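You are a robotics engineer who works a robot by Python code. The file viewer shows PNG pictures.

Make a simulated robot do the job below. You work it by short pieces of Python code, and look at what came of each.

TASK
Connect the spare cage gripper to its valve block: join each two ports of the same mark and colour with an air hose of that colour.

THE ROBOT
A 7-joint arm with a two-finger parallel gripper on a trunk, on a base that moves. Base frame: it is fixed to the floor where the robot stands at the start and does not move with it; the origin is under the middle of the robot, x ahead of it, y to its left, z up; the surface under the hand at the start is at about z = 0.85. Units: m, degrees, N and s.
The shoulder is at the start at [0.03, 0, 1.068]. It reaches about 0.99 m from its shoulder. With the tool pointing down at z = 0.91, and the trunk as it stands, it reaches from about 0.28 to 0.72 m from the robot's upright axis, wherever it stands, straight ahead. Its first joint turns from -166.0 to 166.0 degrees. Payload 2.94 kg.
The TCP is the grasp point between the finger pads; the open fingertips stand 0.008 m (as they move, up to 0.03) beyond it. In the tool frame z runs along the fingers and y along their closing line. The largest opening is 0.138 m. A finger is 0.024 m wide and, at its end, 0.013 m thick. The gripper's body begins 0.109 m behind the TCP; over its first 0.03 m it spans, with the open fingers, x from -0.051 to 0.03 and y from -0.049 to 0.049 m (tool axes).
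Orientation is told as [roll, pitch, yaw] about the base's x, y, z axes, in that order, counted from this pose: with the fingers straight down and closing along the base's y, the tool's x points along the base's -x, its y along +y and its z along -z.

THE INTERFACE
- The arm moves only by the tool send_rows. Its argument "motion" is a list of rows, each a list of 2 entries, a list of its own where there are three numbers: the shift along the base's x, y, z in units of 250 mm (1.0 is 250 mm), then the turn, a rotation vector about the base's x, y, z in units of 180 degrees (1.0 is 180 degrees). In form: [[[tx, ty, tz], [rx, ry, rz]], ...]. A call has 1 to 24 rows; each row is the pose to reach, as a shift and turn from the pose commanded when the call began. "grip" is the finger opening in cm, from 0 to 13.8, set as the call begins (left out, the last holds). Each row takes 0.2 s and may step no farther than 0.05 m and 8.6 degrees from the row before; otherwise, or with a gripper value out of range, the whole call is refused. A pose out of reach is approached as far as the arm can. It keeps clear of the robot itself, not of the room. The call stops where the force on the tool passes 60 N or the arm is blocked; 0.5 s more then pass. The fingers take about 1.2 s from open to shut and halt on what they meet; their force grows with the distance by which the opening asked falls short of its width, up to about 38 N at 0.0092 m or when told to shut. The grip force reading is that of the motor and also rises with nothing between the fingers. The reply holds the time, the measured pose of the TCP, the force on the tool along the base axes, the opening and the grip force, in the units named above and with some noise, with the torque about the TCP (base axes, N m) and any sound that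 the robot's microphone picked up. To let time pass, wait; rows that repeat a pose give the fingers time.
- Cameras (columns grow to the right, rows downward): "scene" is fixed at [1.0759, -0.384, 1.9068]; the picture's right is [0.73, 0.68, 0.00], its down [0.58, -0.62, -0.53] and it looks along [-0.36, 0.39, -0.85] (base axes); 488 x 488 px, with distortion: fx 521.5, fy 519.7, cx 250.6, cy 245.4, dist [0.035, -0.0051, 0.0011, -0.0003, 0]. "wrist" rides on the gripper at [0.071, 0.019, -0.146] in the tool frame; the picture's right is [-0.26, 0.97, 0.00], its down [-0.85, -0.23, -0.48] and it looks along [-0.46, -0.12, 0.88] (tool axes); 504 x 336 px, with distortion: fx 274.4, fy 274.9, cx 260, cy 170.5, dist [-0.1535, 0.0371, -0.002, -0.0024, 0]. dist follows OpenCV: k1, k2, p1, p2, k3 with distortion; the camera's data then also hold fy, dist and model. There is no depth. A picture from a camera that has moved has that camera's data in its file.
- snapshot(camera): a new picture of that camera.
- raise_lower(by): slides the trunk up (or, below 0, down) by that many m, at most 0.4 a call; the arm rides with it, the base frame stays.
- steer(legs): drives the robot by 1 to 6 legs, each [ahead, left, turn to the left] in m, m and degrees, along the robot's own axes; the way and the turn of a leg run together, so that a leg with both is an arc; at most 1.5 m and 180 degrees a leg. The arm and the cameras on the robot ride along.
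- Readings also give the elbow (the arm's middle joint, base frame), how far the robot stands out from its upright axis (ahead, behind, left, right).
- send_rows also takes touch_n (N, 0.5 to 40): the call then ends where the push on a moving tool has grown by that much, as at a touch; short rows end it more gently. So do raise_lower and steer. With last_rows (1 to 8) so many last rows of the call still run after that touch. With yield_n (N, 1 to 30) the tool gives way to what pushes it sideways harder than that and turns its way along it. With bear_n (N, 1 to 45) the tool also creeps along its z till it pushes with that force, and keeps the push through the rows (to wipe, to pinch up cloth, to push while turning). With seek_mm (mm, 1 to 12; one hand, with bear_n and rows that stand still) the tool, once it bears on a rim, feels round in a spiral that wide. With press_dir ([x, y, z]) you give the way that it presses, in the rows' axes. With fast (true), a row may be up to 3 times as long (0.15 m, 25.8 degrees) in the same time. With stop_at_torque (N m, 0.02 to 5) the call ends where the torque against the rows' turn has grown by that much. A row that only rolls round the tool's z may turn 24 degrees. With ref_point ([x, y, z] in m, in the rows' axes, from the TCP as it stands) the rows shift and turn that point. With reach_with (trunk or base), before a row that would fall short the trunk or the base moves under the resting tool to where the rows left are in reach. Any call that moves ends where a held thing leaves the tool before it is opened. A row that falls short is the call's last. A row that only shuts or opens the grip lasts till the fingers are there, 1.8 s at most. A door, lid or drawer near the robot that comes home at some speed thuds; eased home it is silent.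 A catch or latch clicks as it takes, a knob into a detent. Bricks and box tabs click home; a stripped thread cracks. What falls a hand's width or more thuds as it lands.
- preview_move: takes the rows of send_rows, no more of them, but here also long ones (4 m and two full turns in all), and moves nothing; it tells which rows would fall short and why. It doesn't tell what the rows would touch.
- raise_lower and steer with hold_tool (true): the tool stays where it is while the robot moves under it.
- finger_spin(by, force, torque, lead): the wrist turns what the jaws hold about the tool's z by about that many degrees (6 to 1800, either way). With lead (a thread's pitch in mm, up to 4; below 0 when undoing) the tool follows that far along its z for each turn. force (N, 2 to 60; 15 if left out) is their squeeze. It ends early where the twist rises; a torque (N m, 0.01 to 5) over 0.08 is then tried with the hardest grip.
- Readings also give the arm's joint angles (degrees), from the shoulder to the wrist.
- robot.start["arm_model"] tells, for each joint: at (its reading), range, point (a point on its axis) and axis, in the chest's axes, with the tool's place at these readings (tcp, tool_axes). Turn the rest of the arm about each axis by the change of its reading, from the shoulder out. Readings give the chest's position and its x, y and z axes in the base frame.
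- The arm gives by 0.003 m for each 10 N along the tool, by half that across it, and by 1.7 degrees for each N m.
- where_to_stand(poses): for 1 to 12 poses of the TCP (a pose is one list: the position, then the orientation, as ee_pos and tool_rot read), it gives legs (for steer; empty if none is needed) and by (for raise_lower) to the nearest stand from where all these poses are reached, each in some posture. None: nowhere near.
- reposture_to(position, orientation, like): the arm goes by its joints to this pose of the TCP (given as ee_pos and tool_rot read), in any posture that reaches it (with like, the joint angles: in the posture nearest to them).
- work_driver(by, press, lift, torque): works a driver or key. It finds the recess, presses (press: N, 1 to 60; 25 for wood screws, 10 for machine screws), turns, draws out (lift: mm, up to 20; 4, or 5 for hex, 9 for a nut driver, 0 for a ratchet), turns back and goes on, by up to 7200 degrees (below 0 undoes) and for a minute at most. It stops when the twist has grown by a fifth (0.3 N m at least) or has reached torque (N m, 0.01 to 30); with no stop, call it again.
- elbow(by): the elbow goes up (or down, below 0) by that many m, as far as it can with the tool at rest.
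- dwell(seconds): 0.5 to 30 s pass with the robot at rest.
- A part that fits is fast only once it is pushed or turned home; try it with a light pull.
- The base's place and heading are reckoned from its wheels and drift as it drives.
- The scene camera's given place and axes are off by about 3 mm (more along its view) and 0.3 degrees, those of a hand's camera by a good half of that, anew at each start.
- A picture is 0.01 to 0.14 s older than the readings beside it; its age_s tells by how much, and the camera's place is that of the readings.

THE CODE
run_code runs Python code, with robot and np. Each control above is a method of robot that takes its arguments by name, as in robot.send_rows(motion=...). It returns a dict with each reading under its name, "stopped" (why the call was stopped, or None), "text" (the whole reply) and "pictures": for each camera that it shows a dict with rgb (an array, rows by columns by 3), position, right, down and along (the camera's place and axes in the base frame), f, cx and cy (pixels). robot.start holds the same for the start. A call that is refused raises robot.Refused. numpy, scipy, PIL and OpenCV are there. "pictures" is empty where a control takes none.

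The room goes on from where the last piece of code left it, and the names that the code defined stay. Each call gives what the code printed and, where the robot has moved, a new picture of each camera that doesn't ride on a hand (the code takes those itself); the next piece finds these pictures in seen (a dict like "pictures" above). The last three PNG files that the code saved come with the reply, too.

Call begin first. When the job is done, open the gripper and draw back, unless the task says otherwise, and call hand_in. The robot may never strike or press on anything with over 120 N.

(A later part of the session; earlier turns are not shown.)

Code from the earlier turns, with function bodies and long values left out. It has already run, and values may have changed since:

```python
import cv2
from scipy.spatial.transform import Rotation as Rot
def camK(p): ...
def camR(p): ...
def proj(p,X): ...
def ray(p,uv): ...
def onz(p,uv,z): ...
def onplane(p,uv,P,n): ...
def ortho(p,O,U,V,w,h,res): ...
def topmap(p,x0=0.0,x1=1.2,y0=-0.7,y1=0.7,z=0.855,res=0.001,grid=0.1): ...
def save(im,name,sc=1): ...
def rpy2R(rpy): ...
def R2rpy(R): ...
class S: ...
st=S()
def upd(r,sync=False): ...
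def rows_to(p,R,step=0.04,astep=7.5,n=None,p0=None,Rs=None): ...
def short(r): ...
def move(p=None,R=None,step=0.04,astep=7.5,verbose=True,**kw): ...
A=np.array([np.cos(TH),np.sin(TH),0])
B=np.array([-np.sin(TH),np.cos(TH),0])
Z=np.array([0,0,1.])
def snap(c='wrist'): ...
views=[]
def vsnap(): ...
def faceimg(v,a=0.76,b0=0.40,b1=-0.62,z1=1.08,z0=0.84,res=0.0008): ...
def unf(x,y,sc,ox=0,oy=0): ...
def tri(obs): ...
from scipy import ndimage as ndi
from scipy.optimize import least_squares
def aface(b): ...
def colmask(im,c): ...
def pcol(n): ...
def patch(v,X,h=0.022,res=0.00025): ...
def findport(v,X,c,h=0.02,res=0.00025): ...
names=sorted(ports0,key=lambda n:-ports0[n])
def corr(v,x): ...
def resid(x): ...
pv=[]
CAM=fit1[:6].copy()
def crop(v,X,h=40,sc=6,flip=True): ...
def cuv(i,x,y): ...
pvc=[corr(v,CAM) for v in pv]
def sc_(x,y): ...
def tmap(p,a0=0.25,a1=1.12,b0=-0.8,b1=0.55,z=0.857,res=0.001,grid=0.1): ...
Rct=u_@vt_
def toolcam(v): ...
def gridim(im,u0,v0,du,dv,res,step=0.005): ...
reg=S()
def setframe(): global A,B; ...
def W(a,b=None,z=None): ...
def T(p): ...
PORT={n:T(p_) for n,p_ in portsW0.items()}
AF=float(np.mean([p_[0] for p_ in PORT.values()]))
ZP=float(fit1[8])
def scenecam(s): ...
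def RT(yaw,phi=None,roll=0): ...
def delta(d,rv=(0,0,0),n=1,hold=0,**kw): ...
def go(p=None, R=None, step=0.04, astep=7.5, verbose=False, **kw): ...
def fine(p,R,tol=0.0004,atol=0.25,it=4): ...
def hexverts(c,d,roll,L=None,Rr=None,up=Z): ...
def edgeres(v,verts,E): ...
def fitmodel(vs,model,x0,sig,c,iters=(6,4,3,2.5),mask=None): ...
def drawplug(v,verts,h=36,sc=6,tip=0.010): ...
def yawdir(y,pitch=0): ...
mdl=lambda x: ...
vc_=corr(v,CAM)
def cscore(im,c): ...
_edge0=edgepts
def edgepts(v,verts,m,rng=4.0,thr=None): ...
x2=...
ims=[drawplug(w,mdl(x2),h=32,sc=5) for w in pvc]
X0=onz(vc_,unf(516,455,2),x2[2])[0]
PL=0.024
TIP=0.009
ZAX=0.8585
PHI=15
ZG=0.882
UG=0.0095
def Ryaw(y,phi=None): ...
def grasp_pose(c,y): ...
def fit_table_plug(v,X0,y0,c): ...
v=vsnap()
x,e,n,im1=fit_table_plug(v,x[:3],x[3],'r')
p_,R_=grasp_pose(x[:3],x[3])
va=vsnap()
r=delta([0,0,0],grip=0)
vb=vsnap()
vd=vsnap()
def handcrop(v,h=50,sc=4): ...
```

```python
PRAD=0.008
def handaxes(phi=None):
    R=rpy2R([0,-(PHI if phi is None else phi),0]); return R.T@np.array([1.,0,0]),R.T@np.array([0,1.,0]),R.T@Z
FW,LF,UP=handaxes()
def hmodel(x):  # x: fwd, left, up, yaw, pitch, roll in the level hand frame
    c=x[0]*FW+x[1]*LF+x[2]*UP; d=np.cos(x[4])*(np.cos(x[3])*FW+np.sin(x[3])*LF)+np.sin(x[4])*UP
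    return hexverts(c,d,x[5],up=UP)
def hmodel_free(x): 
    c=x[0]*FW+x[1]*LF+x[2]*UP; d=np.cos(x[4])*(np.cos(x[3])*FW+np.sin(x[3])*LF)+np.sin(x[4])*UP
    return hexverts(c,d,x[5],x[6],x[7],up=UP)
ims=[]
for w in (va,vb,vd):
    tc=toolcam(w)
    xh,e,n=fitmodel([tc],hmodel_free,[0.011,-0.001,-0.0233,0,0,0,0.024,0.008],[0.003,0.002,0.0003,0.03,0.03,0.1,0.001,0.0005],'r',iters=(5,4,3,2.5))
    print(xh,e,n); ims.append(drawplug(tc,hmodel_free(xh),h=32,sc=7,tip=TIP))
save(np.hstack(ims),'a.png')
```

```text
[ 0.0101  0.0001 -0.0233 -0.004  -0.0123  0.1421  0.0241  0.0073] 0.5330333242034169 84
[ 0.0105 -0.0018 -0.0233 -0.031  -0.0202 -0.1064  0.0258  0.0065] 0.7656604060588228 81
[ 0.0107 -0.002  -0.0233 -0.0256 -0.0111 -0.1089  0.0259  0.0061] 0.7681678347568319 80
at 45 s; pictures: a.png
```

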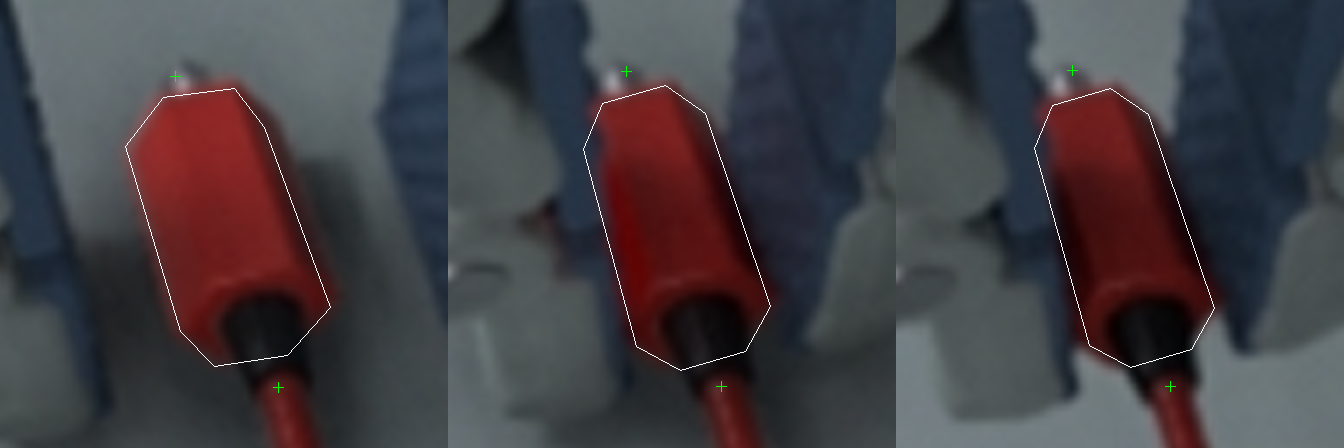

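```python
CAM0=CAM.copy(); CAM[:3]+=Rct@np.array([0,0.0017,0])
def base_ab(): 
    x_,y_,h=st.r['robot x, y, heading']; return T([x_,y_,0])[:2],h
def drive_to(a,b,dh=0,**kw):
    x_,y_,h=st.r['robot x, y, heading']; d=W(a,b,0)-np.array([x_,y_,0]); h=np.radians(h)
    leg=[float(d[0]*np.cos(h)+d[1]*np.sin(h)),float(-d[0]*np.sin(h)+d[1]*np.cos(h)),float(dh)]
    r=upd(robot.steer(legs=[leg],**kw),True)
    print('base',base_ab(),'stop',r['stopped']); return r
go(W(0.62,0.10,0.95),RT(60),step=0.02,verbose=True)
drive_to(0.01,0.18)
print(short(st.r))
go(W(0.62,0.40,0.95),RT(50),step=0.02,verbose=True)
go(W(0.66,0.25,0.96),RT(0),step=0.02,verbose=True)
v=vsnap(); save(v['rgb'][::-1,::-1].copy(),'a.png',2)
```

```text
t=47.0 p=[0.5259, 0.3452, 0.9505] rpy=[0.2, -15.1, 84.3] F=[0.0, 0.4, 0.5] open=0.0161 ff=37.6 q=[3.6, 46.3, 54.2, 82.2, -29.4, 58.1, -33.5] stop=None
base (array([0.0102, 0.1831]), -0.1) stop None
t=49.3 p=[0.4631, 0.5152, 0.9503] rpy=[0.0, -15.0, 83.8] F=[0.0, -0.9, -0.3] open=0.0161 ff=38.5 q=[3.4, 46.0, 53.9, 82.4, -29.6, 57.9, -33.0] stop=None
t=50.9 p=[0.4044, 0.6184, 0.9505] rpy=[-0.2, -14.9, 74.4] F=[0.5, 0.9, 0.3] open=0.0161 ff=38.5 q=[-13.0, 44.0, 47.7, 81.6, -30.5, 54.4, -11.3] stop=None
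t=52.9 p=[0.4988, 0.4987, 0.9622] rpy=[-0.1, -15.4, 23.8] F=[-0.7, 0.6, -0.8] open=0.0161 ff=38.0 q=[-11.4, 36.9, 32.4, 83.5, -28.6, 51.9, 27.5] stop=None
at 54 s; pictures: scene, a.png
```

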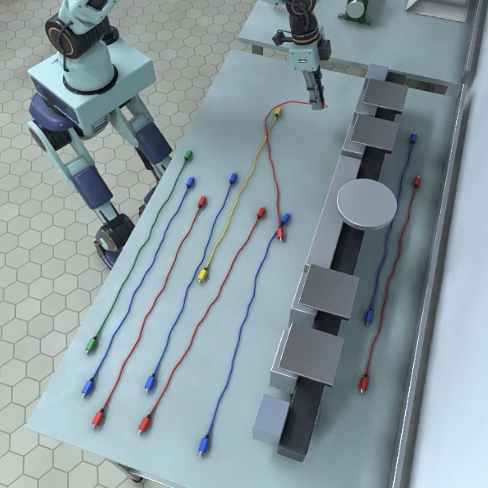

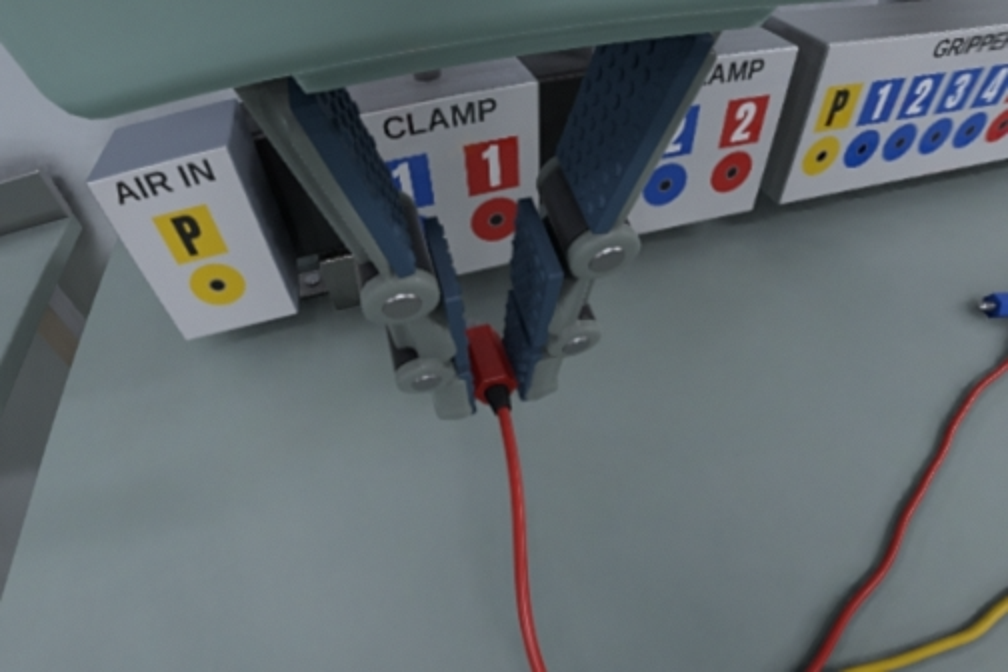

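```python
RR=0.012
def ring(v,X,c,search=0.007,res=0.00025):
    h=search+0.0155
    uv=proj(v,X)[0]
    if uv.min()<8 or uv[0]>495 or uv[1]>327: return None
    im=patch(v,X,h,res); m=cscore(im,c); n=m.shape[0]
    k=int(0.0145/res); yy,xx=np.mgrid[-k:k+1,-k:k+1]; rr=np.hypot(xx,yy)*res
    tm=((rr<RR)&(rr>0.004)).astype(np.float32); tm=tm/tm.sum(); o=((rr>RR+0.0005)&(rr<0.0145)).astype(np.float32); tm-=o/o.sum()
    hole=(rr<0.002).astype(np.float32); tm-=0.3*hole/hole.sum()
    cc=cv2.matchTemplate(m.astype(np.float32),tm,cv2.TM_CCORR); j,i=np.unravel_index(cc.argmax(),cc.shape)
    c0=np.array([i+k,j+k],float); ang=np.linspace(0,2*np.pi,60,endpoint=False); rs=np.arange(0.0095,0.0145,0.000125)/res
    im=im.astype(np.float32); lum=im.min(2) if c!='y' else im[...,2]
    for it in range(3):
        xs=c0[0]+np.cos(ang)[:,None]*rs; ys=c0[1]+np.sin(ang)[:,None]*rs
        pm=ndi.map_coordinates(m,[ys,xs],order=1,mode='nearest'); pl=ndi.map_coordinates(lum,[ys,xs],order=1,mode='nearest')
        g=np.gradient(ndi.gaussian_filter1d(pl,2.5,axis=1),axis=1); kk=g.argmax(1)
        ok=(kk>2)&(kk<len(rs)-3)&(pm[:,0]>35)&(pl[:,-6:].max(1)>pl[:,0]+25)&(pm[:,-8:].min(1)<0.6*pm[:,0])
        if ok.sum()<18: return None
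        P=np.c_[c0[0]+np.cos(ang)*rs[kk],c0[1]+np.sin(ang)*rs[kk]][ok]
        f=least_squares(lambda x:np.r_[np.linalg.norm(P-x[:2],axis=1)-x[2],(x[2]-0.0119/res)*3],[*c0,RR/res],loss='soft_l1',f_scale=0.7); c0=f.x[:2]
    inl=int((np.abs(f.fun[:-1])<2).sum())
    Xn=X+B*(h-c0[0]*res)+Z*(h-c0[1]*res)
    return dict(uv=proj(v,Xn)[0],r=f.x[2]*res,n=inl,X=Xn)
def PW(n): return W(AF,PORT[n][1],ZP)
def rings(v,search=0.007,maxd=0.45,nmin=26):
    out={}
    for n in names:
        if np.linalg.norm(PW(n)-v['position'])>maxd: continue
        o=ring(v,PW(n),pcol(n),search)
        if o and o['n']>=nmin and 0.0112<o['r']<0.0127: out[n]=o
    return out
def register(vs,search=0.007,sig=(0.01,0.01,0.02),apply=True,verbose=True):
    vs=[corr(v,CAM) for v in vs]; ob=[(v,n,o) for v in vs for n,o in rings(v,search).items()]
    if len(ob)<2: print('register: too few rings',[o[1] for o in ob]); return None
    cen=np.mean([PW(n) for _,n,_ in ob],0)
    def tf(x,X): return cen+Rot.from_euler('z',x[2]).apply(X-cen)+x[0]*A+x[1]*B+x[3]*Z
    fun=lambda x:np.r_[np.concatenate([(proj(v,tf(x,PW(n)))[0]-o['uv'])/0.3*o['n']/60 for v,n,o in ob]),x[:3]/np.array(sig),x[3]/0.0008]
    f=least_squares(fun,np.zeros(4),x_scale=0.001,loss='soft_l1')
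    if verbose: print('reg',[n for _,n,_ in ob],'da,db,dz mm',(f.x[[0,1,3]]*1000).round(1),'dth',np.degrees(f.x[2]).round(2),'rms px',(np.sqrt(np.mean(f.fun[:-4]**2))*0.3).round(2))
    if apply:
        x=f.x.copy(); x[3]=0; reg.O=tf(x,reg.O); reg.th+=x[2]; setframe()
    return f.x
print({n:(o['n'],round(o['r'],4),(T(o['X'])-T(PW(n))).round(4)) for n,o in rings(corr(v,CAM)).items()})
register([v])
tipH=np.array([0.0107+PL/2+TIP,0,-0.0233])   # fwd,left,up of the nipple's end from the TCP
def tcp_for(tipW): return tipW-tipH[0]*A-tipH[1]*B-tipH[2]*Z
go(tcp_for(PW('C1r')-A*0.035),RT(0)); v1=vsnap(); register([v1],sig=(0.003,0.003,0.003))
print(fine(tcp_for(PW('C1r')-A*0.012),RT(0))); v2=vsnap(); print(tcp_for(PW('C1r')-A*0.012)-st.mp); register([v2],apply=False)
def showtip(v,n,h=50,sc=4):
    w=corr(v,CAM); tipW=v['tp']+v['tR']@(tipH[0]*FW+tipH[1]*LF+tipH[2]*UP)
    im,M=crop(w,tipW,h,sc); im=im.copy()
    px=lambda X:tuple(map(int,((proj(w,X)[0]-M[:,2])/np.diag(M[:,:2])).round()))
    cv2.drawMarker(im,px(tipW),(0,255,0),0,8,1); cv2.drawMarker(im,px(PW(n)),(255,255,0),1,8,1)
    return im
save(np.hstack([showtip(v1,'C1r',50,5),showtip(v2,'C1r',50,5)]),'a.png')
```

```text
{'Pa': (59, np.float64(0.0125), array([ 0.    ,  0.0016, -0.0002])), 'C1r': (46, np.float64(0.0125), array([ 0.    ,  0.0008, -0.0007])), 'C2b': (53, np.float64(0.0124), array([-0.    , -0.0001, -0.0009])), 'C2r': (60, np.float64(0.0125), array([ 0.    , -0.0003, -0.001 ])), 'vP': (50, np.float64(0.0124), array([ 0.    , -0.0008, -0.0013])), 'vb1': (57, np.float64(0.0124), array([ 0.    , -0.0011, -0.0014])), 'vb2': (55, np.float64(0.0124), array([ 0.    , -0.0015, -0.0015])), 'vb3': (50, np.float64(0.0124), array([ 0.    , -0.0015, -0.0016])), 'vb4': (49, np.float64(0.0125), array([ 0.    , -0.0018,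 -0.0017]))}
reg ['Pa', 'C1r', 'C2b', 'C2r', 'vP', 'vb1', 'vb2', 'vb3', 'vb4'] da,db,dz mm [-1.5  1.2 -0. ] dth -0.19 rms px 0.16
reg ['Pa', 'C1b', 'C1r', 'C2b', 'C2r', 'vP', 'vb1', 'vb2', 'vb3'] da,db,dz mm [-1.3  1.1 -1.1] dth 0.16 rms px 0.06
[-0.0016 -0.0001 -0.0014]
[-0.0015 -0.0002 -0.0013]
reg ['Pa', 'C1b', 'C1r', 'C2b', 'C2r', 'vP', 'vb1', 'vb2'] da,db,dz mm [ 0.5 -0.   0. ] dth -0.13 rms px 0.1
at 58 s; pictures: scene, a.png
```

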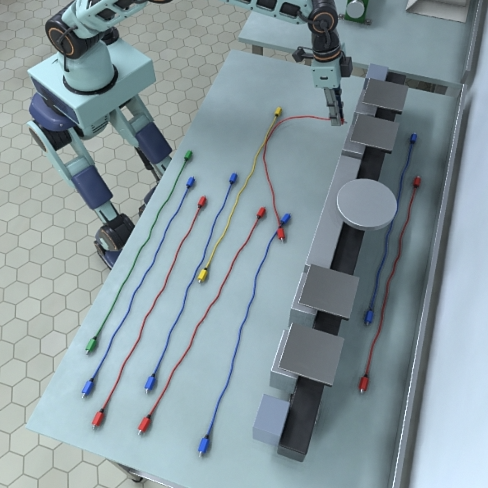

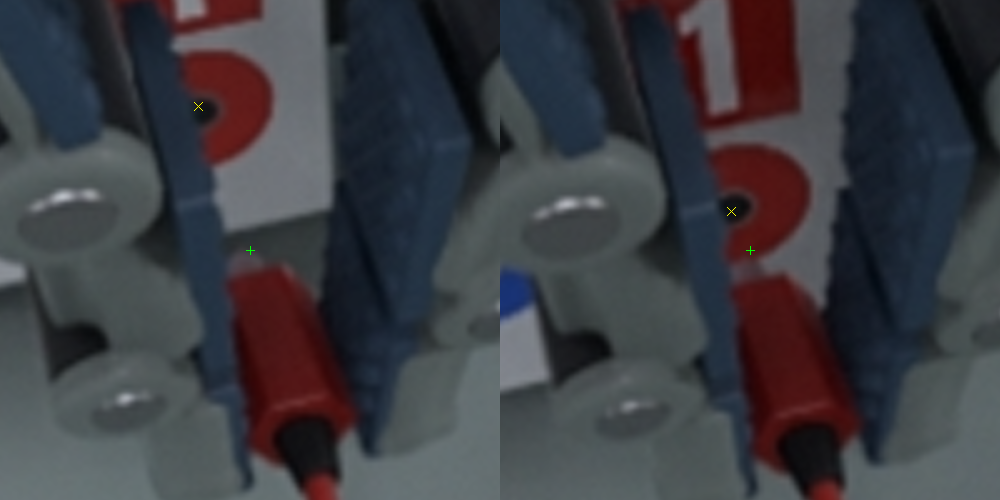

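```python
def pr(tag): print(tag,(T(st.mp)*1000).round(1),st.r['tool_rot'],st.r['time'])
pr('now')
for k in range(2): delta([0,0,0]); pr('zero')
for k in range(2): upd(robot.dwell(seconds=0.5),True); pr('dwell')
for d in (-A*0.002,-A*0.002,Z*0.001,Z*0.001,-Z*0.001,-Z*0.001,B*0.001,-B*0.001):
    delta(d); pr('step %s'%(T(d+reg.O)*1000).round(1))
upd(robot.dwell(seconds=0.5),True); pr('dwell')
v3=vsnap()
save(np.hstack([crop(toolcam(w),[-0.003,0,0.025],32,5)[0] for w in (vd,v1,v2,v3)]),'a.png')
```

```text
now [722.6 220.3 949.9] [-0.3, -15.3, 24.1] 58.1
zero [722.6 220.3 949.9] [-0.3, -15.3, 24.1] 58.4
zero [722.6 220.3 950. ] [-0.3, -15.3, 24.1] 58.7
dwell [722.6 220.3 950. ] [-0.3, -15.3, 24.1] 59.2
dwell [722.6 220.3 950. ] [-0.3, -15.3, 24.1] 59.7
step [-2.  0.  0.] [717.9 220.2 949.6] [-0.3, -15.3, 24.1] 60.3
step [-2.  0.  0.] [717.5 219.9 947.4] [-0.3, -15.3, 24.1] 60.8
step [0. 0. 1.] [716.8 220.2 949.9] [-0.3, -15.3, 24.1] 61.2
step [0. 0. 1.] [716.3 220.  950. ] [-0.3, -15.3, 24.1] 61.7
step [ 0.  0. -1.] [716.2 221.1 949.8] [-0.3, -15.3, 24.1] 62.2
step [ 0.  0. -1.] [716.6 219.7 948.2] [-0.2, -15.3, 24.1] 62.6
step [0. 1. 0.] [717.  219.9 947.7] [-0.3, -15.3, 24.1] 63.0
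step [-0. -1.  0.] [717.  219.9 947.8] [-0.3, -15.3, 24.1] 63.3
dwell [717.  219.9 947.8] [-0.3, -15.3, 24.1] 63.8
at 64 s; pictures: scene, a.png
```

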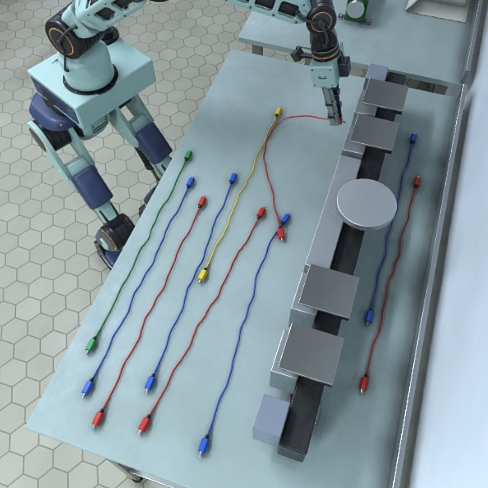

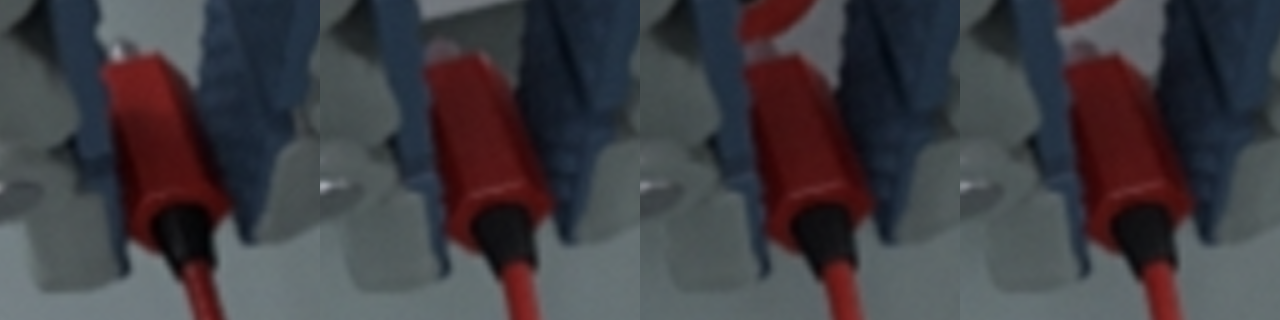

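```python
for k in range(5):
    v=vsnap(); print((v['tR'].T@(v['position']-v['tp'])*1000).round(1),Rot.from_matrix((camR(v)@v['tR']).T@Rct).as_rotvec(degrees=True).round(2),(T(st.mp)*1000).round(1),v['age_s'])
    register([v],apply=False)
for v_ in views[3:]+pv+[va,vb,vd,v1,v2,v3]:
    print((v_['tR'].T@(v_['position']-v_['tp'])*1000).round(1),Rot.from_matrix((camR(v_)@v_['tR']).T@Rct).as_rotvec(degrees=True).round(2))
```

```text
[  70.5   18.7 -144.9] [-0.04 -0.03  0.1 ] [717.  219.9 947.8] 0.027
reg ['Pa', 'C1b', 'C1r', 'C2b', 'C2r', 'vP', 'vb1', 'vb2'] da,db,dz mm [ 1.8 -2.4 -1.3] dth -0.11 rms px 0.04
[  70.5   18.7 -144.9] [-0.04 -0.03  0.1 ] [717.  219.9 947.8] 0.036
reg ['Pa', 'C1b', 'C1r', 'C2b', 'C2r', 'vP', 'vb1', 'vb2'] da,db,dz mm [ 1.8 -2.4 -1.3] dth -0.11 rms px 0.05
[  70.5   18.7 -144.9] [-0.04 -0.03  0.1 ] [717.  219.9 947.8] 0.045
reg ['Pa', 'C1b', 'C1r', 'C2b', 'C2r', 'vP', 'vb1', 'vb2'] da,db,dz mm [ 1.8 -2.4 -1.2] dth -0.11 rms px 0.05
[  70.5   18.7 -144.9] [-0.04 -0.03  0.1 ] [717.  219.9 947.8] 0.02
reg ['Pa', 'C1b', 'C1r', 'C2b', 'C2r', 'vP', 'vb1', 'vb2'] da,db,dz mm [ 1.8 -2.4 -1.2] dth -0.11 rms px 0.05
[  70.5   18.7 -144.9] [-0.04 -0.03  0.1 ] [717.  219.9 947.8] 0.029
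reg ['Pa', 'C1b', 'C1r', 'C2b', 'C2r', 'vP', 'vb1', 'vb2'] da,db,dz mm [ 1.9 -2.4 -1.2] dth -0.11 rms px 0.05
[  72.1   19.7 -144.7] [-0.1   0.02 -0.02]
[  71.    19.5 -146.9] [-0.05  0.06 -0.05]
[  70.3   19.2 -145.9] [-0.05  0.04 -0.01]
[  71.4   19.3 -145.5] [-0.13  0.05  0.09]
[  70.7   19.3 -146. ] [0.19 0.   0.04]
[  70.    19.8 -144.2] [ 0.09  0.05 -0.06]
[  70.1   19.6 -145.4] [ 0.04 -0.21  0.01]
[  71.7   18.7 -146.1] [-0.13 -0.05  0.03]
[  69.3   16.9 -144.8] [-0.07 -0.06  0.1 ]
[  69.4   17.4 -144.9] [-0.01 -0.13  0.03]
[  71.7   20.  -144.9] [-0.02 -0.01 -0.01]
[  73.2   19.8 -145.6] [-0.06  0.04  0.09]
[  70.5   18.7 -144.9] [-0.04 -0.03  0.1 ]
at 67 s; pictures: scene
```

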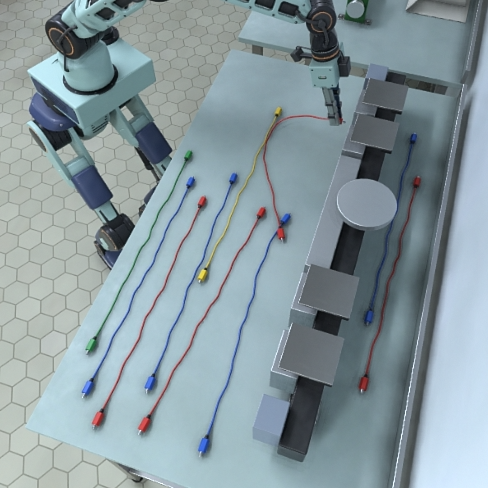

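```python
def upd(r,sync=False):
    st.r=r; st.mp=np.array(r['ee_pos']); st.mR=rpy2R(r['tool_rot'])
    if sync: st.p=st.mp.copy(); st.R=st.mR.copy()
    return r
def blend(g=0.3):
    st.p=st.p+g*(st.mp-st.p); st.R=Rot.from_rotvec(g*Rot.from_matrix(st.mR@st.R.T).as_rotvec()).as_matrix()@st.R
def delta(d,rv=(0,0,0),n=1,hold=0,**kw):
    rows=[[list(map(float,np.array(d)*(i/n)/0.25)),list(map(float,np.array(rv)*(i/n)/180))] for i in range(1,n+1)]
    rows+= [rows[-1]]*hold
    r=robot.send_rows(motion=rows,**kw)
    if r['stopped'] or 'bear_n' in kw or 'yield_n' in kw: upd(r,True)
    else:
        upd(r); st.p=st.p+np.array(d); st.R=Rot.from_rotvec(np.array(rv,float),degrees=True).as_matrix()@st.R
    return r
def go(p=None,R=None,step=0.04,astep=7.5,verbose=False,**kw):
    r=move(p,R,step,astep,verbose,**kw); blend(); return r
def relpose(v,search=0.007,maxd=0.35):
    w=corr(v,CAM); ob=rings(w,search,maxd)
    if len(ob)<2: return None
    def cam(x):
        u=dict(w); u['position']=w['position']+x[:3]; R2=camR(w)@Rot.from_rotvec(x[3:]).as_matrix().T; u['right'],u['down'],u['along']=R2; return u
    fun=lambda x:np.r_[np.concatenate([(proj(cam(x),PW(n))[0]-o['uv'])/0.15*(o['n']/60)**2 for n,o in ob.items()]),x[:2]/0.003,x[2]/0.0012,x[3:]/np.radians([0.1,0.1,0.25])]
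    f=least_squares(fun,np.zeros(6),x_scale=0.001,loss='soft_l1'); u=cam(f.x)
    tc=toolcam(v); Rtool=camR(u).T@camR(tc); ptool=u['position']-Rtool@tc['position']
    return dict(p=ptool,R=Rtool,cam=u,names=list(ob),rms=np.sqrt(np.mean(f.fun[:-6]**2))*0.15,x=f.x)
def tipoff(rp,n): return T(rp['p']+rp['R']@(tipH[0]*FW+tipH[1]*LF+tipH[2]*UP))-T(PW(n))
def showtip(v,rp,n,h=32,sc=6):
    tc=toolcam(v); tipT=tipH[0]*FW+tipH[1]*LF+tipH[2]*UP
    im,M=crop(tc,tipT-FW*0.008,h,sc); im=im.copy()
    px=lambda uv:tuple(map(int,((uv-M[:,2])/np.diag(M[:,:2])).round()))
    cv2.drawMarker(im,px(proj(tc,tipT)[0]),(0,255,0),0,8,1)
    if rp: cv2.drawMarker(im,px(proj(rp['cam'],PW(n))[0]),(255,255,0),1,8,1)
    return im
ims=[]
for so in (0.010,0.004,0.004):
    v=vsnap(); rp=relpose(v); off=tipoff(rp,'C1r'); print((off*1000).round(1),rp['rms'].round(2),rp['names'],(R2rpy(rp['R'])-R2rpy(RT(0))).round(2))
    ims.append(showtip(v,rp,'C1r'))
    e=np.array([-so,0,0])-off; delta(e[0]*A+e[1]*B+e[2]*Z,hold=1)
v=vsnap(); rp=relpose(v); off=tipoff(rp,'C1r'); print((off*1000).round(1)); ims.append(showtip(v,rp,'C1r'))
save(np.hstack(ims),'a.png')
```

```text
[-17.2   1.   -0.3] 0.03 ['Pa', 'C1b', 'C1r', 'C2b', 'C2r', 'vP', 'vb1', 'vb2'] [-0.25 -0.34 -0.  ]
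[-10.3  -0.8  -0.1] 0.04 ['Pa', 'C1b', 'C1r', 'C2b', 'C2r', 'vP', 'vb1', 'vb2'] [-0.25 -0.33  0.  ]
[-4.3  0.2  0.9] 0.09 ['Pa', 'C1b', 'C2b', 'C2r', 'vP', 'vb1', 'vb2'] [-0.27 -0.37  0.  ]
[-3.  -0.5 -0.3]
at 71 s; pictures: scene, a.png
```

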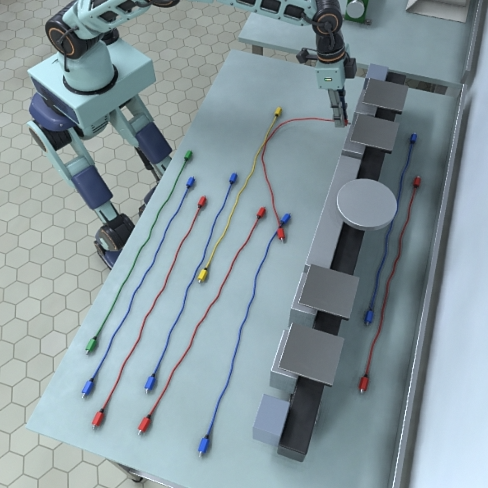

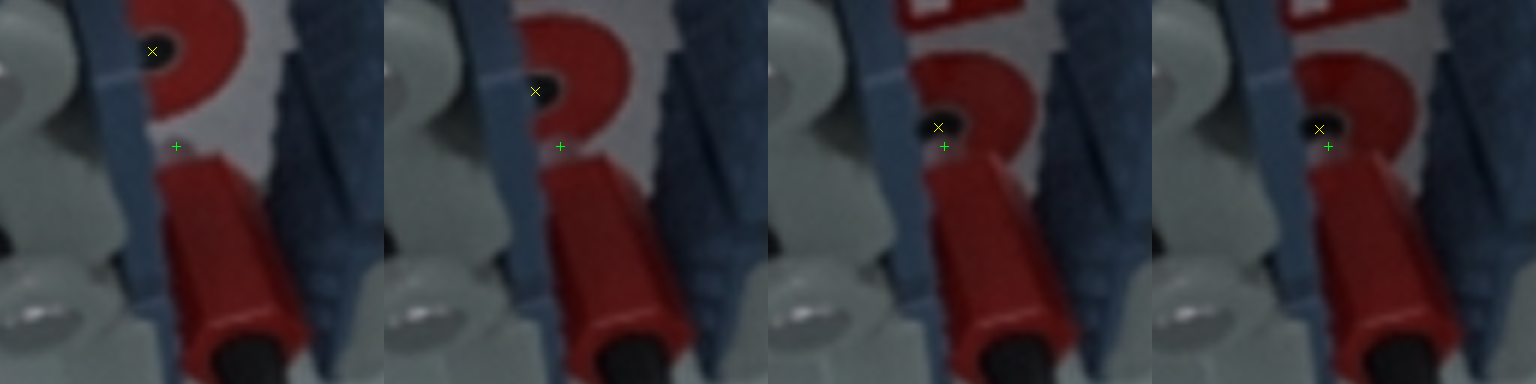

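```python
def Fab(r): f=np.array(r['force']); return np.array([f@A,f@B,f[2]])
def extra(r): return [l for l in r['text'].split('\n') if not any(l.startswith(k) for k in ('time','ee_pos','tool_rot','force','torque','opening','finger_force','joint','elbow','trunk','robot x','stands out','chest'))]
delta(B*0.0004+Z*0.0002)
ims=[]
for k in range(10):
    r=delta(A*0.0015,hold=2); ex=extra(r); v=vsnap(); rp=relpose(v); off=tipoff(rp,'C1r'); F=Fab(st.r)
    print(k,(off*1000).round(1),F.round(1),st.r['torque'],ex,extra(st.r)); ims.append(showtip(v,rp,'C1r',32,4))
    if F[0]<-9: break
save(np.hstack(ims[-6:]),'a.png')
```

```text
0 [-1.8  1.  -0.2] [-0.4 -0.  -1.2] [0.01, -0.01, 0.01] ['mean force: [0.89, -0.22, -0.25]'] ['mean force: [-0.35, 0.18, -0.24]']
1 [-0.7 -0.3  0.2] [-1.2 -0.9  0.5] [-0.03, 0.02, -0.05] ['mean force: [-0.45, -0.73, 1.05]'] ['mean force: [0.14, -1.88, 0.55]']
2 [ 0.5 -0.2  0.2] [-1.9 -3.   1.2] [-0.04, -0.07, -0.08] ['mean force: [-1.36, -2.85, 1.73]'] ['mean force: [-1.53, -3.12, 1.6]']
3 [ 1.5 -0.2  0.2] [-4.1 -1.9  1.3] [-0.05, 0.03, -0.04] ['mean force: [-2.71, -3.24, 0.6]'] ['mean force: [-3.62, -3.05, 1.29]']
4 [ 1.8 -0.3  0.2] [-5.6 -1.9  0.7] [-0.09, 0.08, -0.08] ['mean force: [-4.54, -4.3, 0.91]'] ['mean force: [-3.94, -4.4, 0.64]']
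5 [ 2.8 -0.3  0.2] [-7.2 -1.9  0.8] [-0.07, 0.1, -0.06] ['mean force: [-5.97, -4.07, 0.41]'] ['mean force: [-6.0, -4.03, 0.53]']
6 [ 3.5 -0.2  0.2] [-9.8 -1.8  2.4] [-0.06, 0.11, -0.08] ['mean force: [-7.8, -4.99, 1.48]'] ['mean force: [-8.15, -5.32, 2.19]']
at 79 s; pictures: scene, a.png
```

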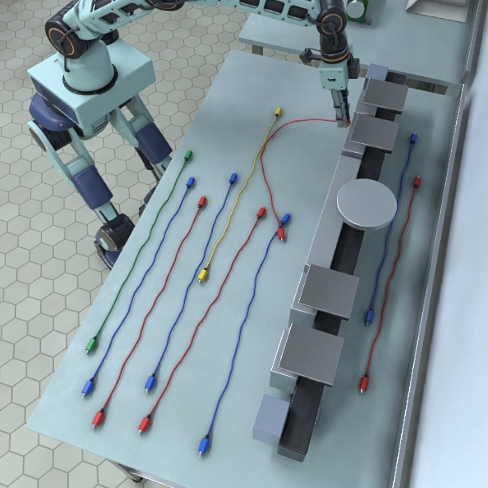

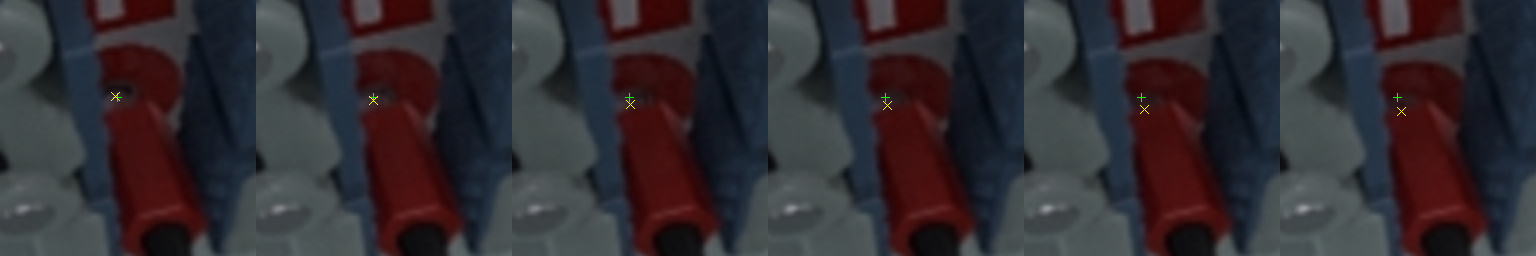

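```python
def Fm(r):
    f=np.array(r.get('mean force',r['force'])); return np.array([f@A,f@B,f[2]])
ims=[]
F=Fm(st.r)
for k in range(10):
    r=delta(A*0.0015+B*np.clip(F[1]*0.00025,-0.0006,0.0006)+Z*np.clip(F[2]*0.0002,-0.0005,0.0005),hold=2); ex=extra(r); v=vsnap(); rp=relpose(v); off=tipoff(rp,'C1r'); F=Fm(st.r)
    print(k,(off*1000).round(1),F.round(1),st.r['torque'],st.r['opening'],ex[1:],extra(st.r)[1:]); ims.append(showtip(v,rp,'C1r',32,4))
    if F[0]<-22: break
save(np.hstack(ims[-6:]),'a.png')
```

```text
0 [ 4.  -0.3  0.2] [-10.4  -0.4   1.2] [-0.13, 0.18, -0.02] 0.0161 [] []
1 [ 4.6 -0.2  0.2] [-13.2  -1.3   1.2] [-0.16, 0.22, -0.09] 0.0161 [] []
2 [ 7.4 -0.2  0.2] [-10.1  -0.2   0.1] [-0.07, 0.24, -0.01] 0.0161 ['heard: snap'] []
3 [ 8.6 -0.3  0.2] [-10.5  -1.2   0.4] [-0.07, 0.19, -0.05] 0.0161 [] []
4 [ 8.6 -0.3  0.2] [-14.   -1.2   1.9] [-0.18, 0.27, -0.05] 0.0161 [] []
5 [ 8.6 -0.2  0.2] [-17.4  -1.    1.3] [-0.19, 0.39, 0.0] 0.0161 [] []
6 [ 8.7 -0.2  0.1] [-19.2  -0.8   0.2] [-0.22, 0.38, -0.06] 0.0161 [] []
7 [ 8.7 -0.2  0.1] [-21.5  -0.7   0.1] [-0.18, 0.41, -0.03] 0.0161 [] []
8 [ 8.7 -0.2 -0. ] [-26.7  -0.9   1.6] [-0.26, 0.51, -0.02] 0.0161 [] []
at 90 s; pictures: scene, a.png
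```

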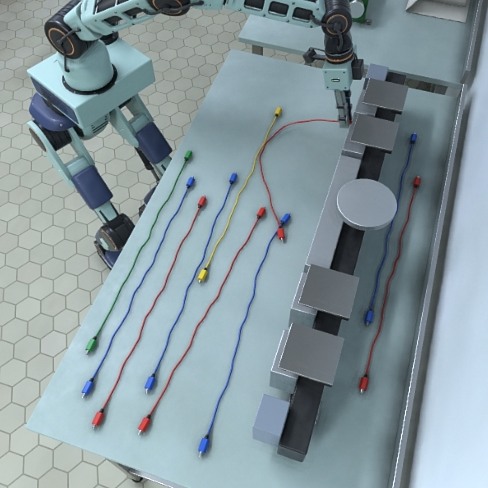

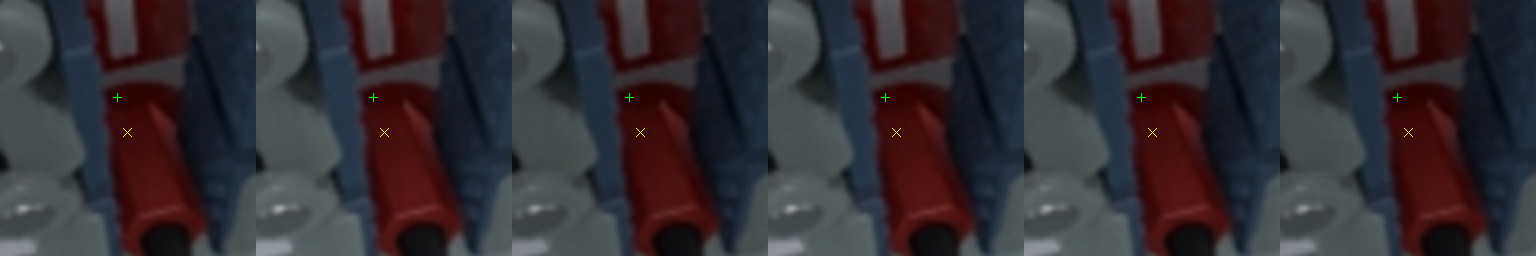

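```python
def relax(target=0.0,it=6,tol=0.8,verbose=True):
    for k in range(it):
        F=Fm(st.r); e=F-np.array([target,0,0])
        if np.abs(e).max()<tol: break
        d=np.clip(e*np.array([0.00036,0.00025,0.0002]),-0.006,0.006)
        r=delta(d[0]*A+d[1]*B+d[2]*Z,hold=3); ex=extra(r)
        if verbose or len(ex)>1: print('  relax',(d*1000).round(1),Fm(r).round(1),ex[1:])
    return Fm(st.r)
relax(4.0)
v=vsnap(); rp=relpose(v); print('pull',(tipoff(rp,'C1r')*1000).round(1),Fm(st.r).round(1))
relax(0.0)
r=delta([0,0,0],hold=3,grip=2.1); print(short(r),extra(r))
va=vsnap()
r=delta(Z*0.03-A*0.008,n=6); print(short(r),extra(r))
go(st.p+Z*0.02-A*0.04-B*0.03,grip=3.2)
v=vsnap(); 
save(np.hstack([v['rgb'][::-1,::-1],crop(corr(v,CAM),PW('C1r')-A*0.012,42,4)[0],crop(toolcam(va),[-0.003,0,0.025],42,4)[0]]),'a.png')
```

```text
relax [-6.  -0.2  0.3] [-13.8   0.9  -1.3] []
  relax [-6.   0.2 -0.3] [-1.1  2.2 -1.6] []
  relax [-1.8  0.6 -0.3] [ 1.7  1.8 -1.7] []
  relax [-0.8  0.4 -0.3] [ 4.   1.6 -2.8] []
  relax [ 0.   0.4 -0.6] [ 3.4  1.7 -1.3] []
  relax [-0.2  0.4 -0.3] [ 4.2  0.6 -1.3] []
pull [ 8.5 -0.3  0.2] [ 3.9  0.4 -1.2]
  relax [ 1.4  0.1 -0.2] [ 2.5 -0.1  0.2] []
  relax [ 0.9 -0.   0. ] [0.5 0.  1.9] []
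  relax [0.2 0.  0.4] [-1.4 -0.6  1.2] []
  relax [-0.5 -0.2  0.2] [-0.4 -0.4 -0.5] []
t=101.0 p=[0.5849, 0.5053, 0.9492] rpy=[-0.3, -15.4, 24.1] F=[-0.7, -0.4, -0.2] open=0.0206 ff=0.1 q=[-14.3, 50.2, 29.9, 60.8, -28.9, 59.9, 19.2] stop=None ['mean force: [-0.11, -0.18, -0.22]']
t=103.1 p=[0.5763, 0.5005, 0.9801] rpy=[-0.3, -15.4, 24.1] F=[-0.1, 0.0, -0.7] open=0.0203 ff=0.2 q=[-13.9, 47.3, 30.5, 61.1, -27.7, 62.4, 18.6] stop=None []
at 104 s; pictures: scene, a.png
```

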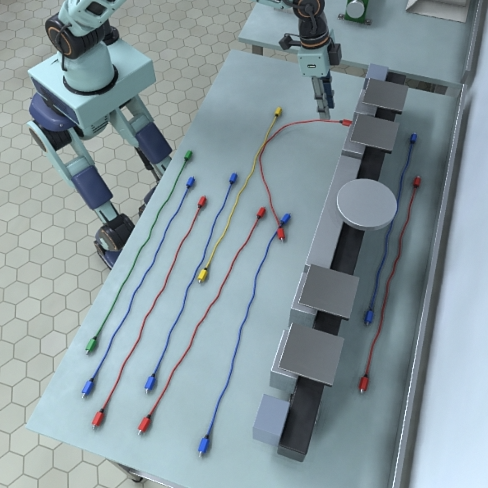

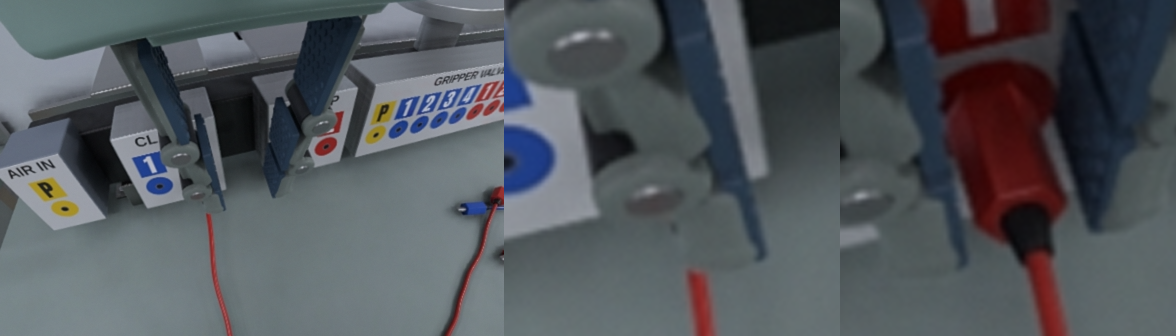

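```python
tipH[1]=0.00025; tipH[2]=-0.0235
SOFF=np.array([0.004,0.0])
def scenemap(a0=0.3,a1=0.8,b0=-0.75,b1=0.5,res=0.001):
    s=scenecam(snap('scene')); s['position']=s['position']+SOFF[0]*A+SOFF[1]*B
    return tmap(s,a0,a1,b0,b1,ZAX,res),s
def scene_plugs(s,a0=0.3,a1=1.0,b0=-0.75,b1=0.5):
    res=0.001; im=ortho(s,W(a1,b1,ZAX),-B,-A,b1-b0,a1-a0,res); out=[]
    for c in 'rbgy':
        m=(cscore(im,c)>{'r':55,'b':50,'g':45,'y':45}[c]).astype(np.uint8)
        o=cv2.morphologyEx(m,cv2.MORPH_OPEN,cv2.getStructuringElement(cv2.MORPH_ELLIPSE,(10,10)))
        lab,n=ndi.label(o)
        for k in range(1,n+1):
            yy,xx=np.nonzero(lab==k)
            if not 120<len(yy)<900: continue
            P=np.c_[a1-yy*res,b1-xx*res]; cen=P.mean(0); w_,v_=np.linalg.eigh(np.cov(P.T)); d=v_[:,1]
            sc=[]
            for sg in (1,-1):
                Q=np.array([cen-sg*d*t+np.array([-d[1],d[0]])*u for t in np.arange(0.022,0.04,0.002) for u in np.arange(-0.008,0.0081,0.002)])
                sc.append(ndi.map_coordinates(cscore(im,c),[(a1-Q[:,0])/res,(b1-Q[:,1])/res],order=1).sum())
            d=d if sc[0]>sc[1] else -d
            if cen[0]>0.755 and cen[0]<0.88: continue
            out.append((c,round(float(cen[0]),3),round(float(cen[1]),3),round(float(np.degrees(np.arctan2(d[1],d[0]))))))
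    return out
def search_plug(w,X0,y0,c,rad=0.014,dy=40):
    m=cscore(w['rgb'],c); best=(-1e9,)
    for yy in y0+np.radians(np.arange(-dy,dy+1,8)):
        d=yawdir(yy); s_=np.cross(Z,d)
        verts=hexverts(np.array([X0[0],X0[1],ZAX]),d,0); uv=proj(w,verts); cen=proj(w,[X0[0],X0[1],ZAX])[0]
        h=32; K=np.zeros((2*h+1,2*h+1),np.uint8); cv2.fillConvexPoly(K,cv2.convexHull(((uv-cen+h)*16).round().astype(np.int32)),1,shift=4)
        out=cv2.dilate(K,np.ones((7,7),np.uint8))-K; tm=K/K.sum()-0.7*out/out.sum()
        cc=cv2.filter2D(m,-1,tm.astype(np.float32),borderType=cv2.BORDER_CONSTANT)
        g=np.arange(-rad,rad+1e-6,0.0007); G=np.array([X0[0],X0[1],ZAX])+np.stack(np.meshgrid(g,g,[0]),-1).reshape(-1,3)
        U=proj(w,G); val=ndi.map_coordinates(cc,[U[:,1],U[:,0]],order=1); k=val.argmax()
        if val[k]>best[0]: best=(val[k],G[k],yy)
    return best
def see_plug(X0,y0,c,rad=0.014,dy=40):
    v=vsnap(); w=dict(v); 
    # camera pose: mean of the camera's own data and the tracked tool pose
    tc=toolcam(v); w=corr(v,CAM); w['position']=0.35*w['position']+0.35*(st.mp+st.mR@tc['position'])+0.3*(st.p+st.R@tc['position'])
    sc,X1,y1=search_plug(w,X0,y0,c,rad,dy); m=lambda x:hexverts(x[:3],yawdir(x[3]),x[4],0.0235,0.0074)
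    x,e,n=fitmodel([w],m,[X1[0],X1[1],ZAX,y1,0],[0.003,0.003,0.0001,0.2,0.08],c,iters=(4,3,2.5))
    print('plug',T(x[:3]).round(4),'yaw',np.degrees(x[3]-reg.th).round(1),'score %.0f rms %.2f n %d'%(sc,e,n))
    im=drawplug(w,m(x),h=56,sc=3,tip=TIP)
    return x,v,w,im
def footprint(w,x,op=0.026,h=0.06,res=0.00036):
    d=yawdir(x[3]); s_=np.cross(Z,d); c=np.array([x[0],x[1],0.854])
    im=ortho(w,c+d*h+s_*h,-s_,-d,2*h,2*h,res).copy()
    for sg in (1,-1):
        P=np.array([[h-sg*l,h-u] for u,l in [(-0.0145,op/2),(0.009,op/2),(0.009,op/2+0.013),(-0.0145,op/2+0.013)]])/res
        cv2.polylines(im,[P.round().astype(np.int32)],True,(255,255,0),1)
    return cv2.resize(im,(336,336))
def hover(a,b,yaw,c,hz=0.04,op=2.8):
    X0=W(a,b,ZAX); y0=reg.th+np.radians(yaw); p_,R_=grasp_pose(X0,y0)
    go(np.r_[p_[:2],max(st.p[2],p_[2]+hz)],R_,grip=op); go(p_+Z*hz,verbose=True)
    x,v,w,im=see_plug(X0,y0,c)
    st.x=x; st.c=c
    return np.hstack([v['rgb'][::-1,::-1],im,footprint(w,x,op/100)])
go(W(0.62,0.15,1.0),RT(-20))
drive_to(0.01,-0.05)
im,s=scenemap(); print(scene_plugs(s))
v=vsnap(); register([v]); save(im,'a.png')
```

```text
base (array([ 0.0112, -0.0532]), 0.3) stop None
[('r', 0.959, 0.144, 87), ('r', 0.941, -0.412, -95), ('r', 0.742, 0.291, 22), ('r', 0.676, -0.117, -67), ('r', 0.613, -0.074, 88), ('r', 0.555, -0.628, -96), ('r', 0.465, -0.647, -92), ('r', 0.462, -0.09, 94), ('b', 0.925, 0.292, 88), ('b', 0.921, -0.264, -93), ('b', 0.678, -0.627, -90), ('b', 0.675, -0.073, -100), ('b', 0.532, -0.55, -88), ('b', 0.511, 0.005, 95), ('b', 0.417, -0.598, -94), ('b', 0.411, -0.042, 94), ('g', 0.381, -0.517, -94), ('g', 0.372, 0.041, 96), ('y', 0.941, -0.412, -96), ('y', 0.677, -0.119, -69), ('y', 0.613, -0.073, 86), ('y', 0.556, -0.629, -93), ('y', 0.55, 0.272, 91), ('y',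 0.54, -0.284, -91), ('y', 0.462, -0.09, 93)]
reg ['C2r', 'vP', 'vb1', 'vb2', 'vb3', 'vr1', 'vr2', 'vr3', 'vr4', 'vR'] da,db,dz mm [ 1.8 -0.9  0.4] dth -0.03 rms px 0.05
at 109 s; pictures: scene, a.png
```

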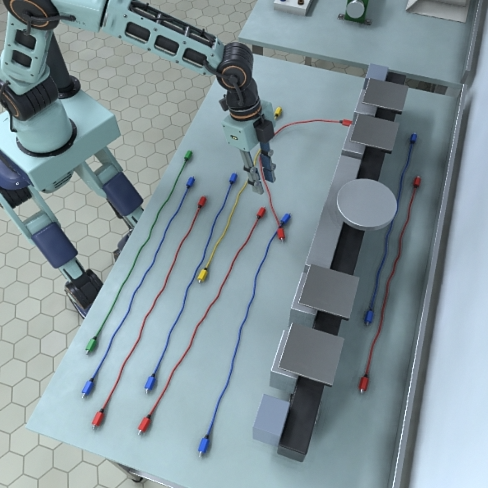

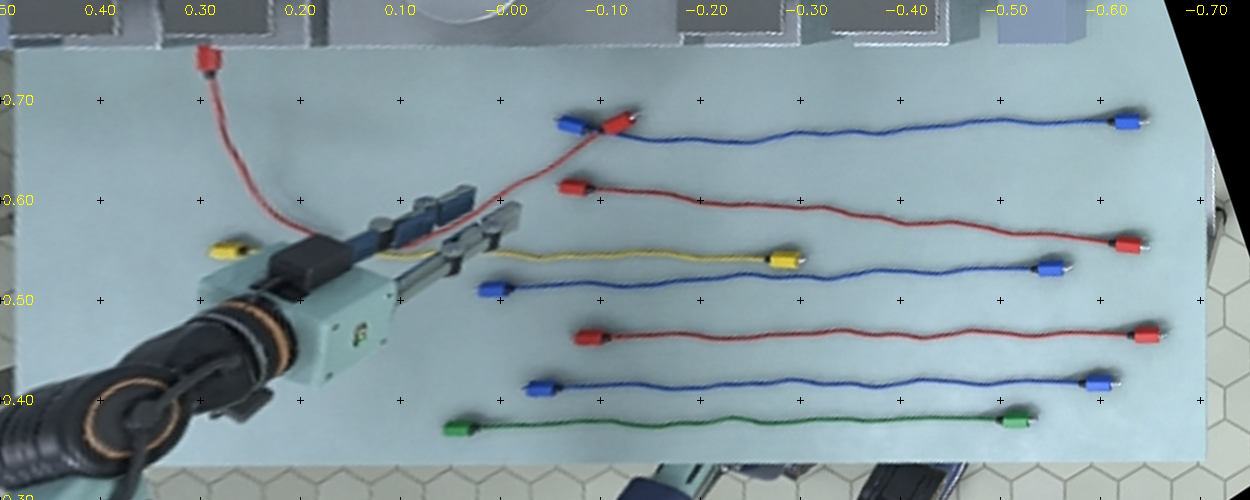

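```python
_cs=cscore
def cscore(im,c):
    if c!='y': return _cs(im,c)
    im=im.astype(np.float32); r,g,b=im[...,0],im[...,1],im[...,2]; s=(r+g+b+25)/300
    return np.clip((np.minimum(r*0.9,g)-b)/s,-10,90)
save(hover(0.676,-0.117,-67,'r'),'a.png')
```

```text
t=111.3 p=[0.658, 0.1765, 0.9208] rpy=[0.0, -15.0, -42.7] F=[0.5, 0.5, -0.1] open=0.0277 ff=0.1 q=[-19.0, 44.9, 12.1, 70.6, -25.8, 62.3, 81.6] stop=None
plug [ 0.6796 -0.1206  0.8585] yaw -62.4 score 78 rms 0.40 n 74
at 112 s; pictures: scene, a.png
```

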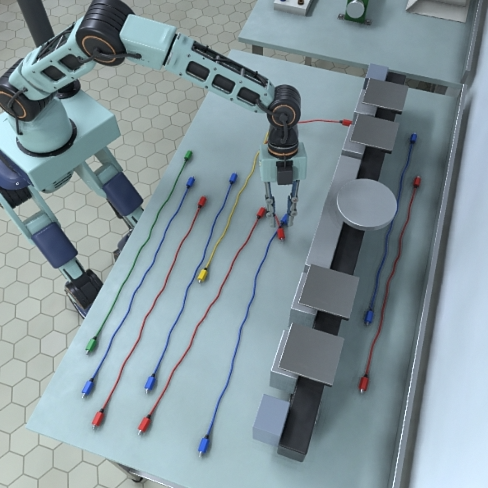

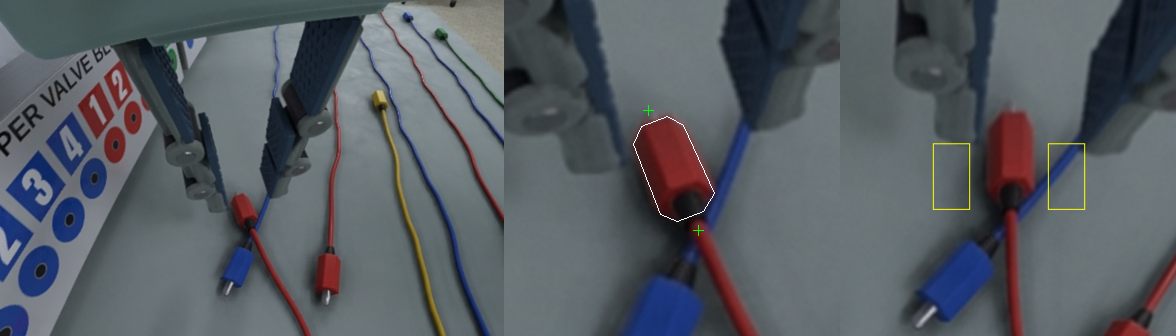

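```python
x=st.x; R_=Ryaw(x[3],0); p_=np.array([x[0],x[1],0.8832])+yawdir(x[3])*0.003
go(p_+Z*0.02,R_,grip=2.4); go(p_,step=0.005,verbose=True); print(Fab(st.r))
r=delta([0,0,0],grip=0); print(short(r))
go(st.p+Z*0.03,step=0.01,verbose=True)
v=vsnap(); save(np.hstack([v['rgb'][::-1,::-1],crop(toolcam(v),[-0.003,0,0.025],56,3)[0]]),'a.png')
```

```text
t=114.1 p=[0.6705, 0.1677, 0.8825] rpy=[-0.1, -0.1, -38.3] F=[-0.1, 0.8, 0.3] open=0.0237 ff=0.0 q=[-8.9, 54.7, 20.6, 58.9, -18.1, 69.2, 66.2] stop=None
[0.2351 0.7712 0.3   ]
t=114.8 p=[0.6705, 0.1676, 0.8825] rpy=[-0.1, -0.1, -38.3] F=[-0.3, -1.0, 0.3] open=0.0162 ff=38.1 q=[-8.9, 54.7, 20.6, 58.9, -18.1, 69.2, 66.2] stop=None
t=116.0 p=[0.6694, 0.1659, 0.9141] rpy=[-0.1, -0.1, -38.3] F=[0.2, 0.3, 0.2] open=0.0162 ff=38.4 q=[-9.1, 53.0, 20.7, 57.0, -17.4, 72.7, 65.6] stop=None
at 116 s; pictures: scene, a.png
```

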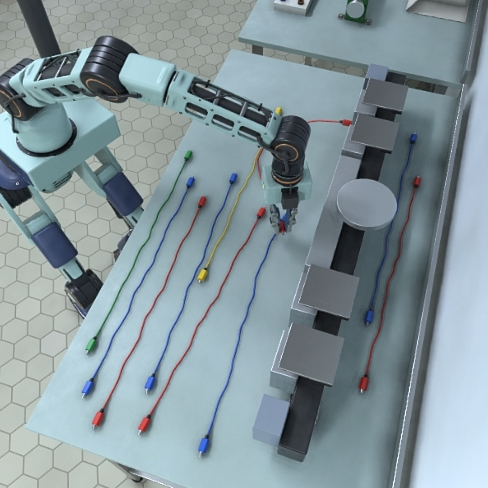

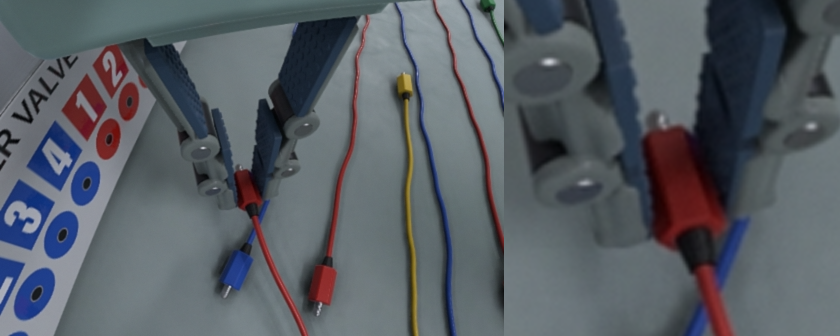

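```python
R_=RT(-80,0)
go(W(0.698,-0.165,0.913),R_,step=0.02); go(W(0.698,-0.165,0.8835),step=0.006,verbose=True)
delta([0,0,0],hold=2,grip=2.4); go(st.p+Z*0.03,step=0.01)
save(hover(0.698,-0.163,-80,'r'),'a.png')
```

```text
t=119.1 p=[0.7018, 0.1353, 0.883] rpy=[0.2, -0.3, -56.2] F=[-0.9, -0.6, -0.1] open=0.0162 ff=38.1 q=[-8.7, 58.8, 16.2, 49.9, -14.6, 72.7, 77.8] stop=None
t=122.9 p=[0.6964, 0.1463, 0.9225] rpy=[-0.3, -14.7, -55.7] F=[-0.6, 0.2, -0.3] open=0.0280 ff=0.2 q=[-17.8, 52.6, 9.2, 55.7, -23.1, 71.0, 86.5] stop=None
plug [ 0.6971 -0.1639  0.8585] yaw -70.0 score 77 rms 0.32 n 75
at 123 s; pictures: scene, a.png
```

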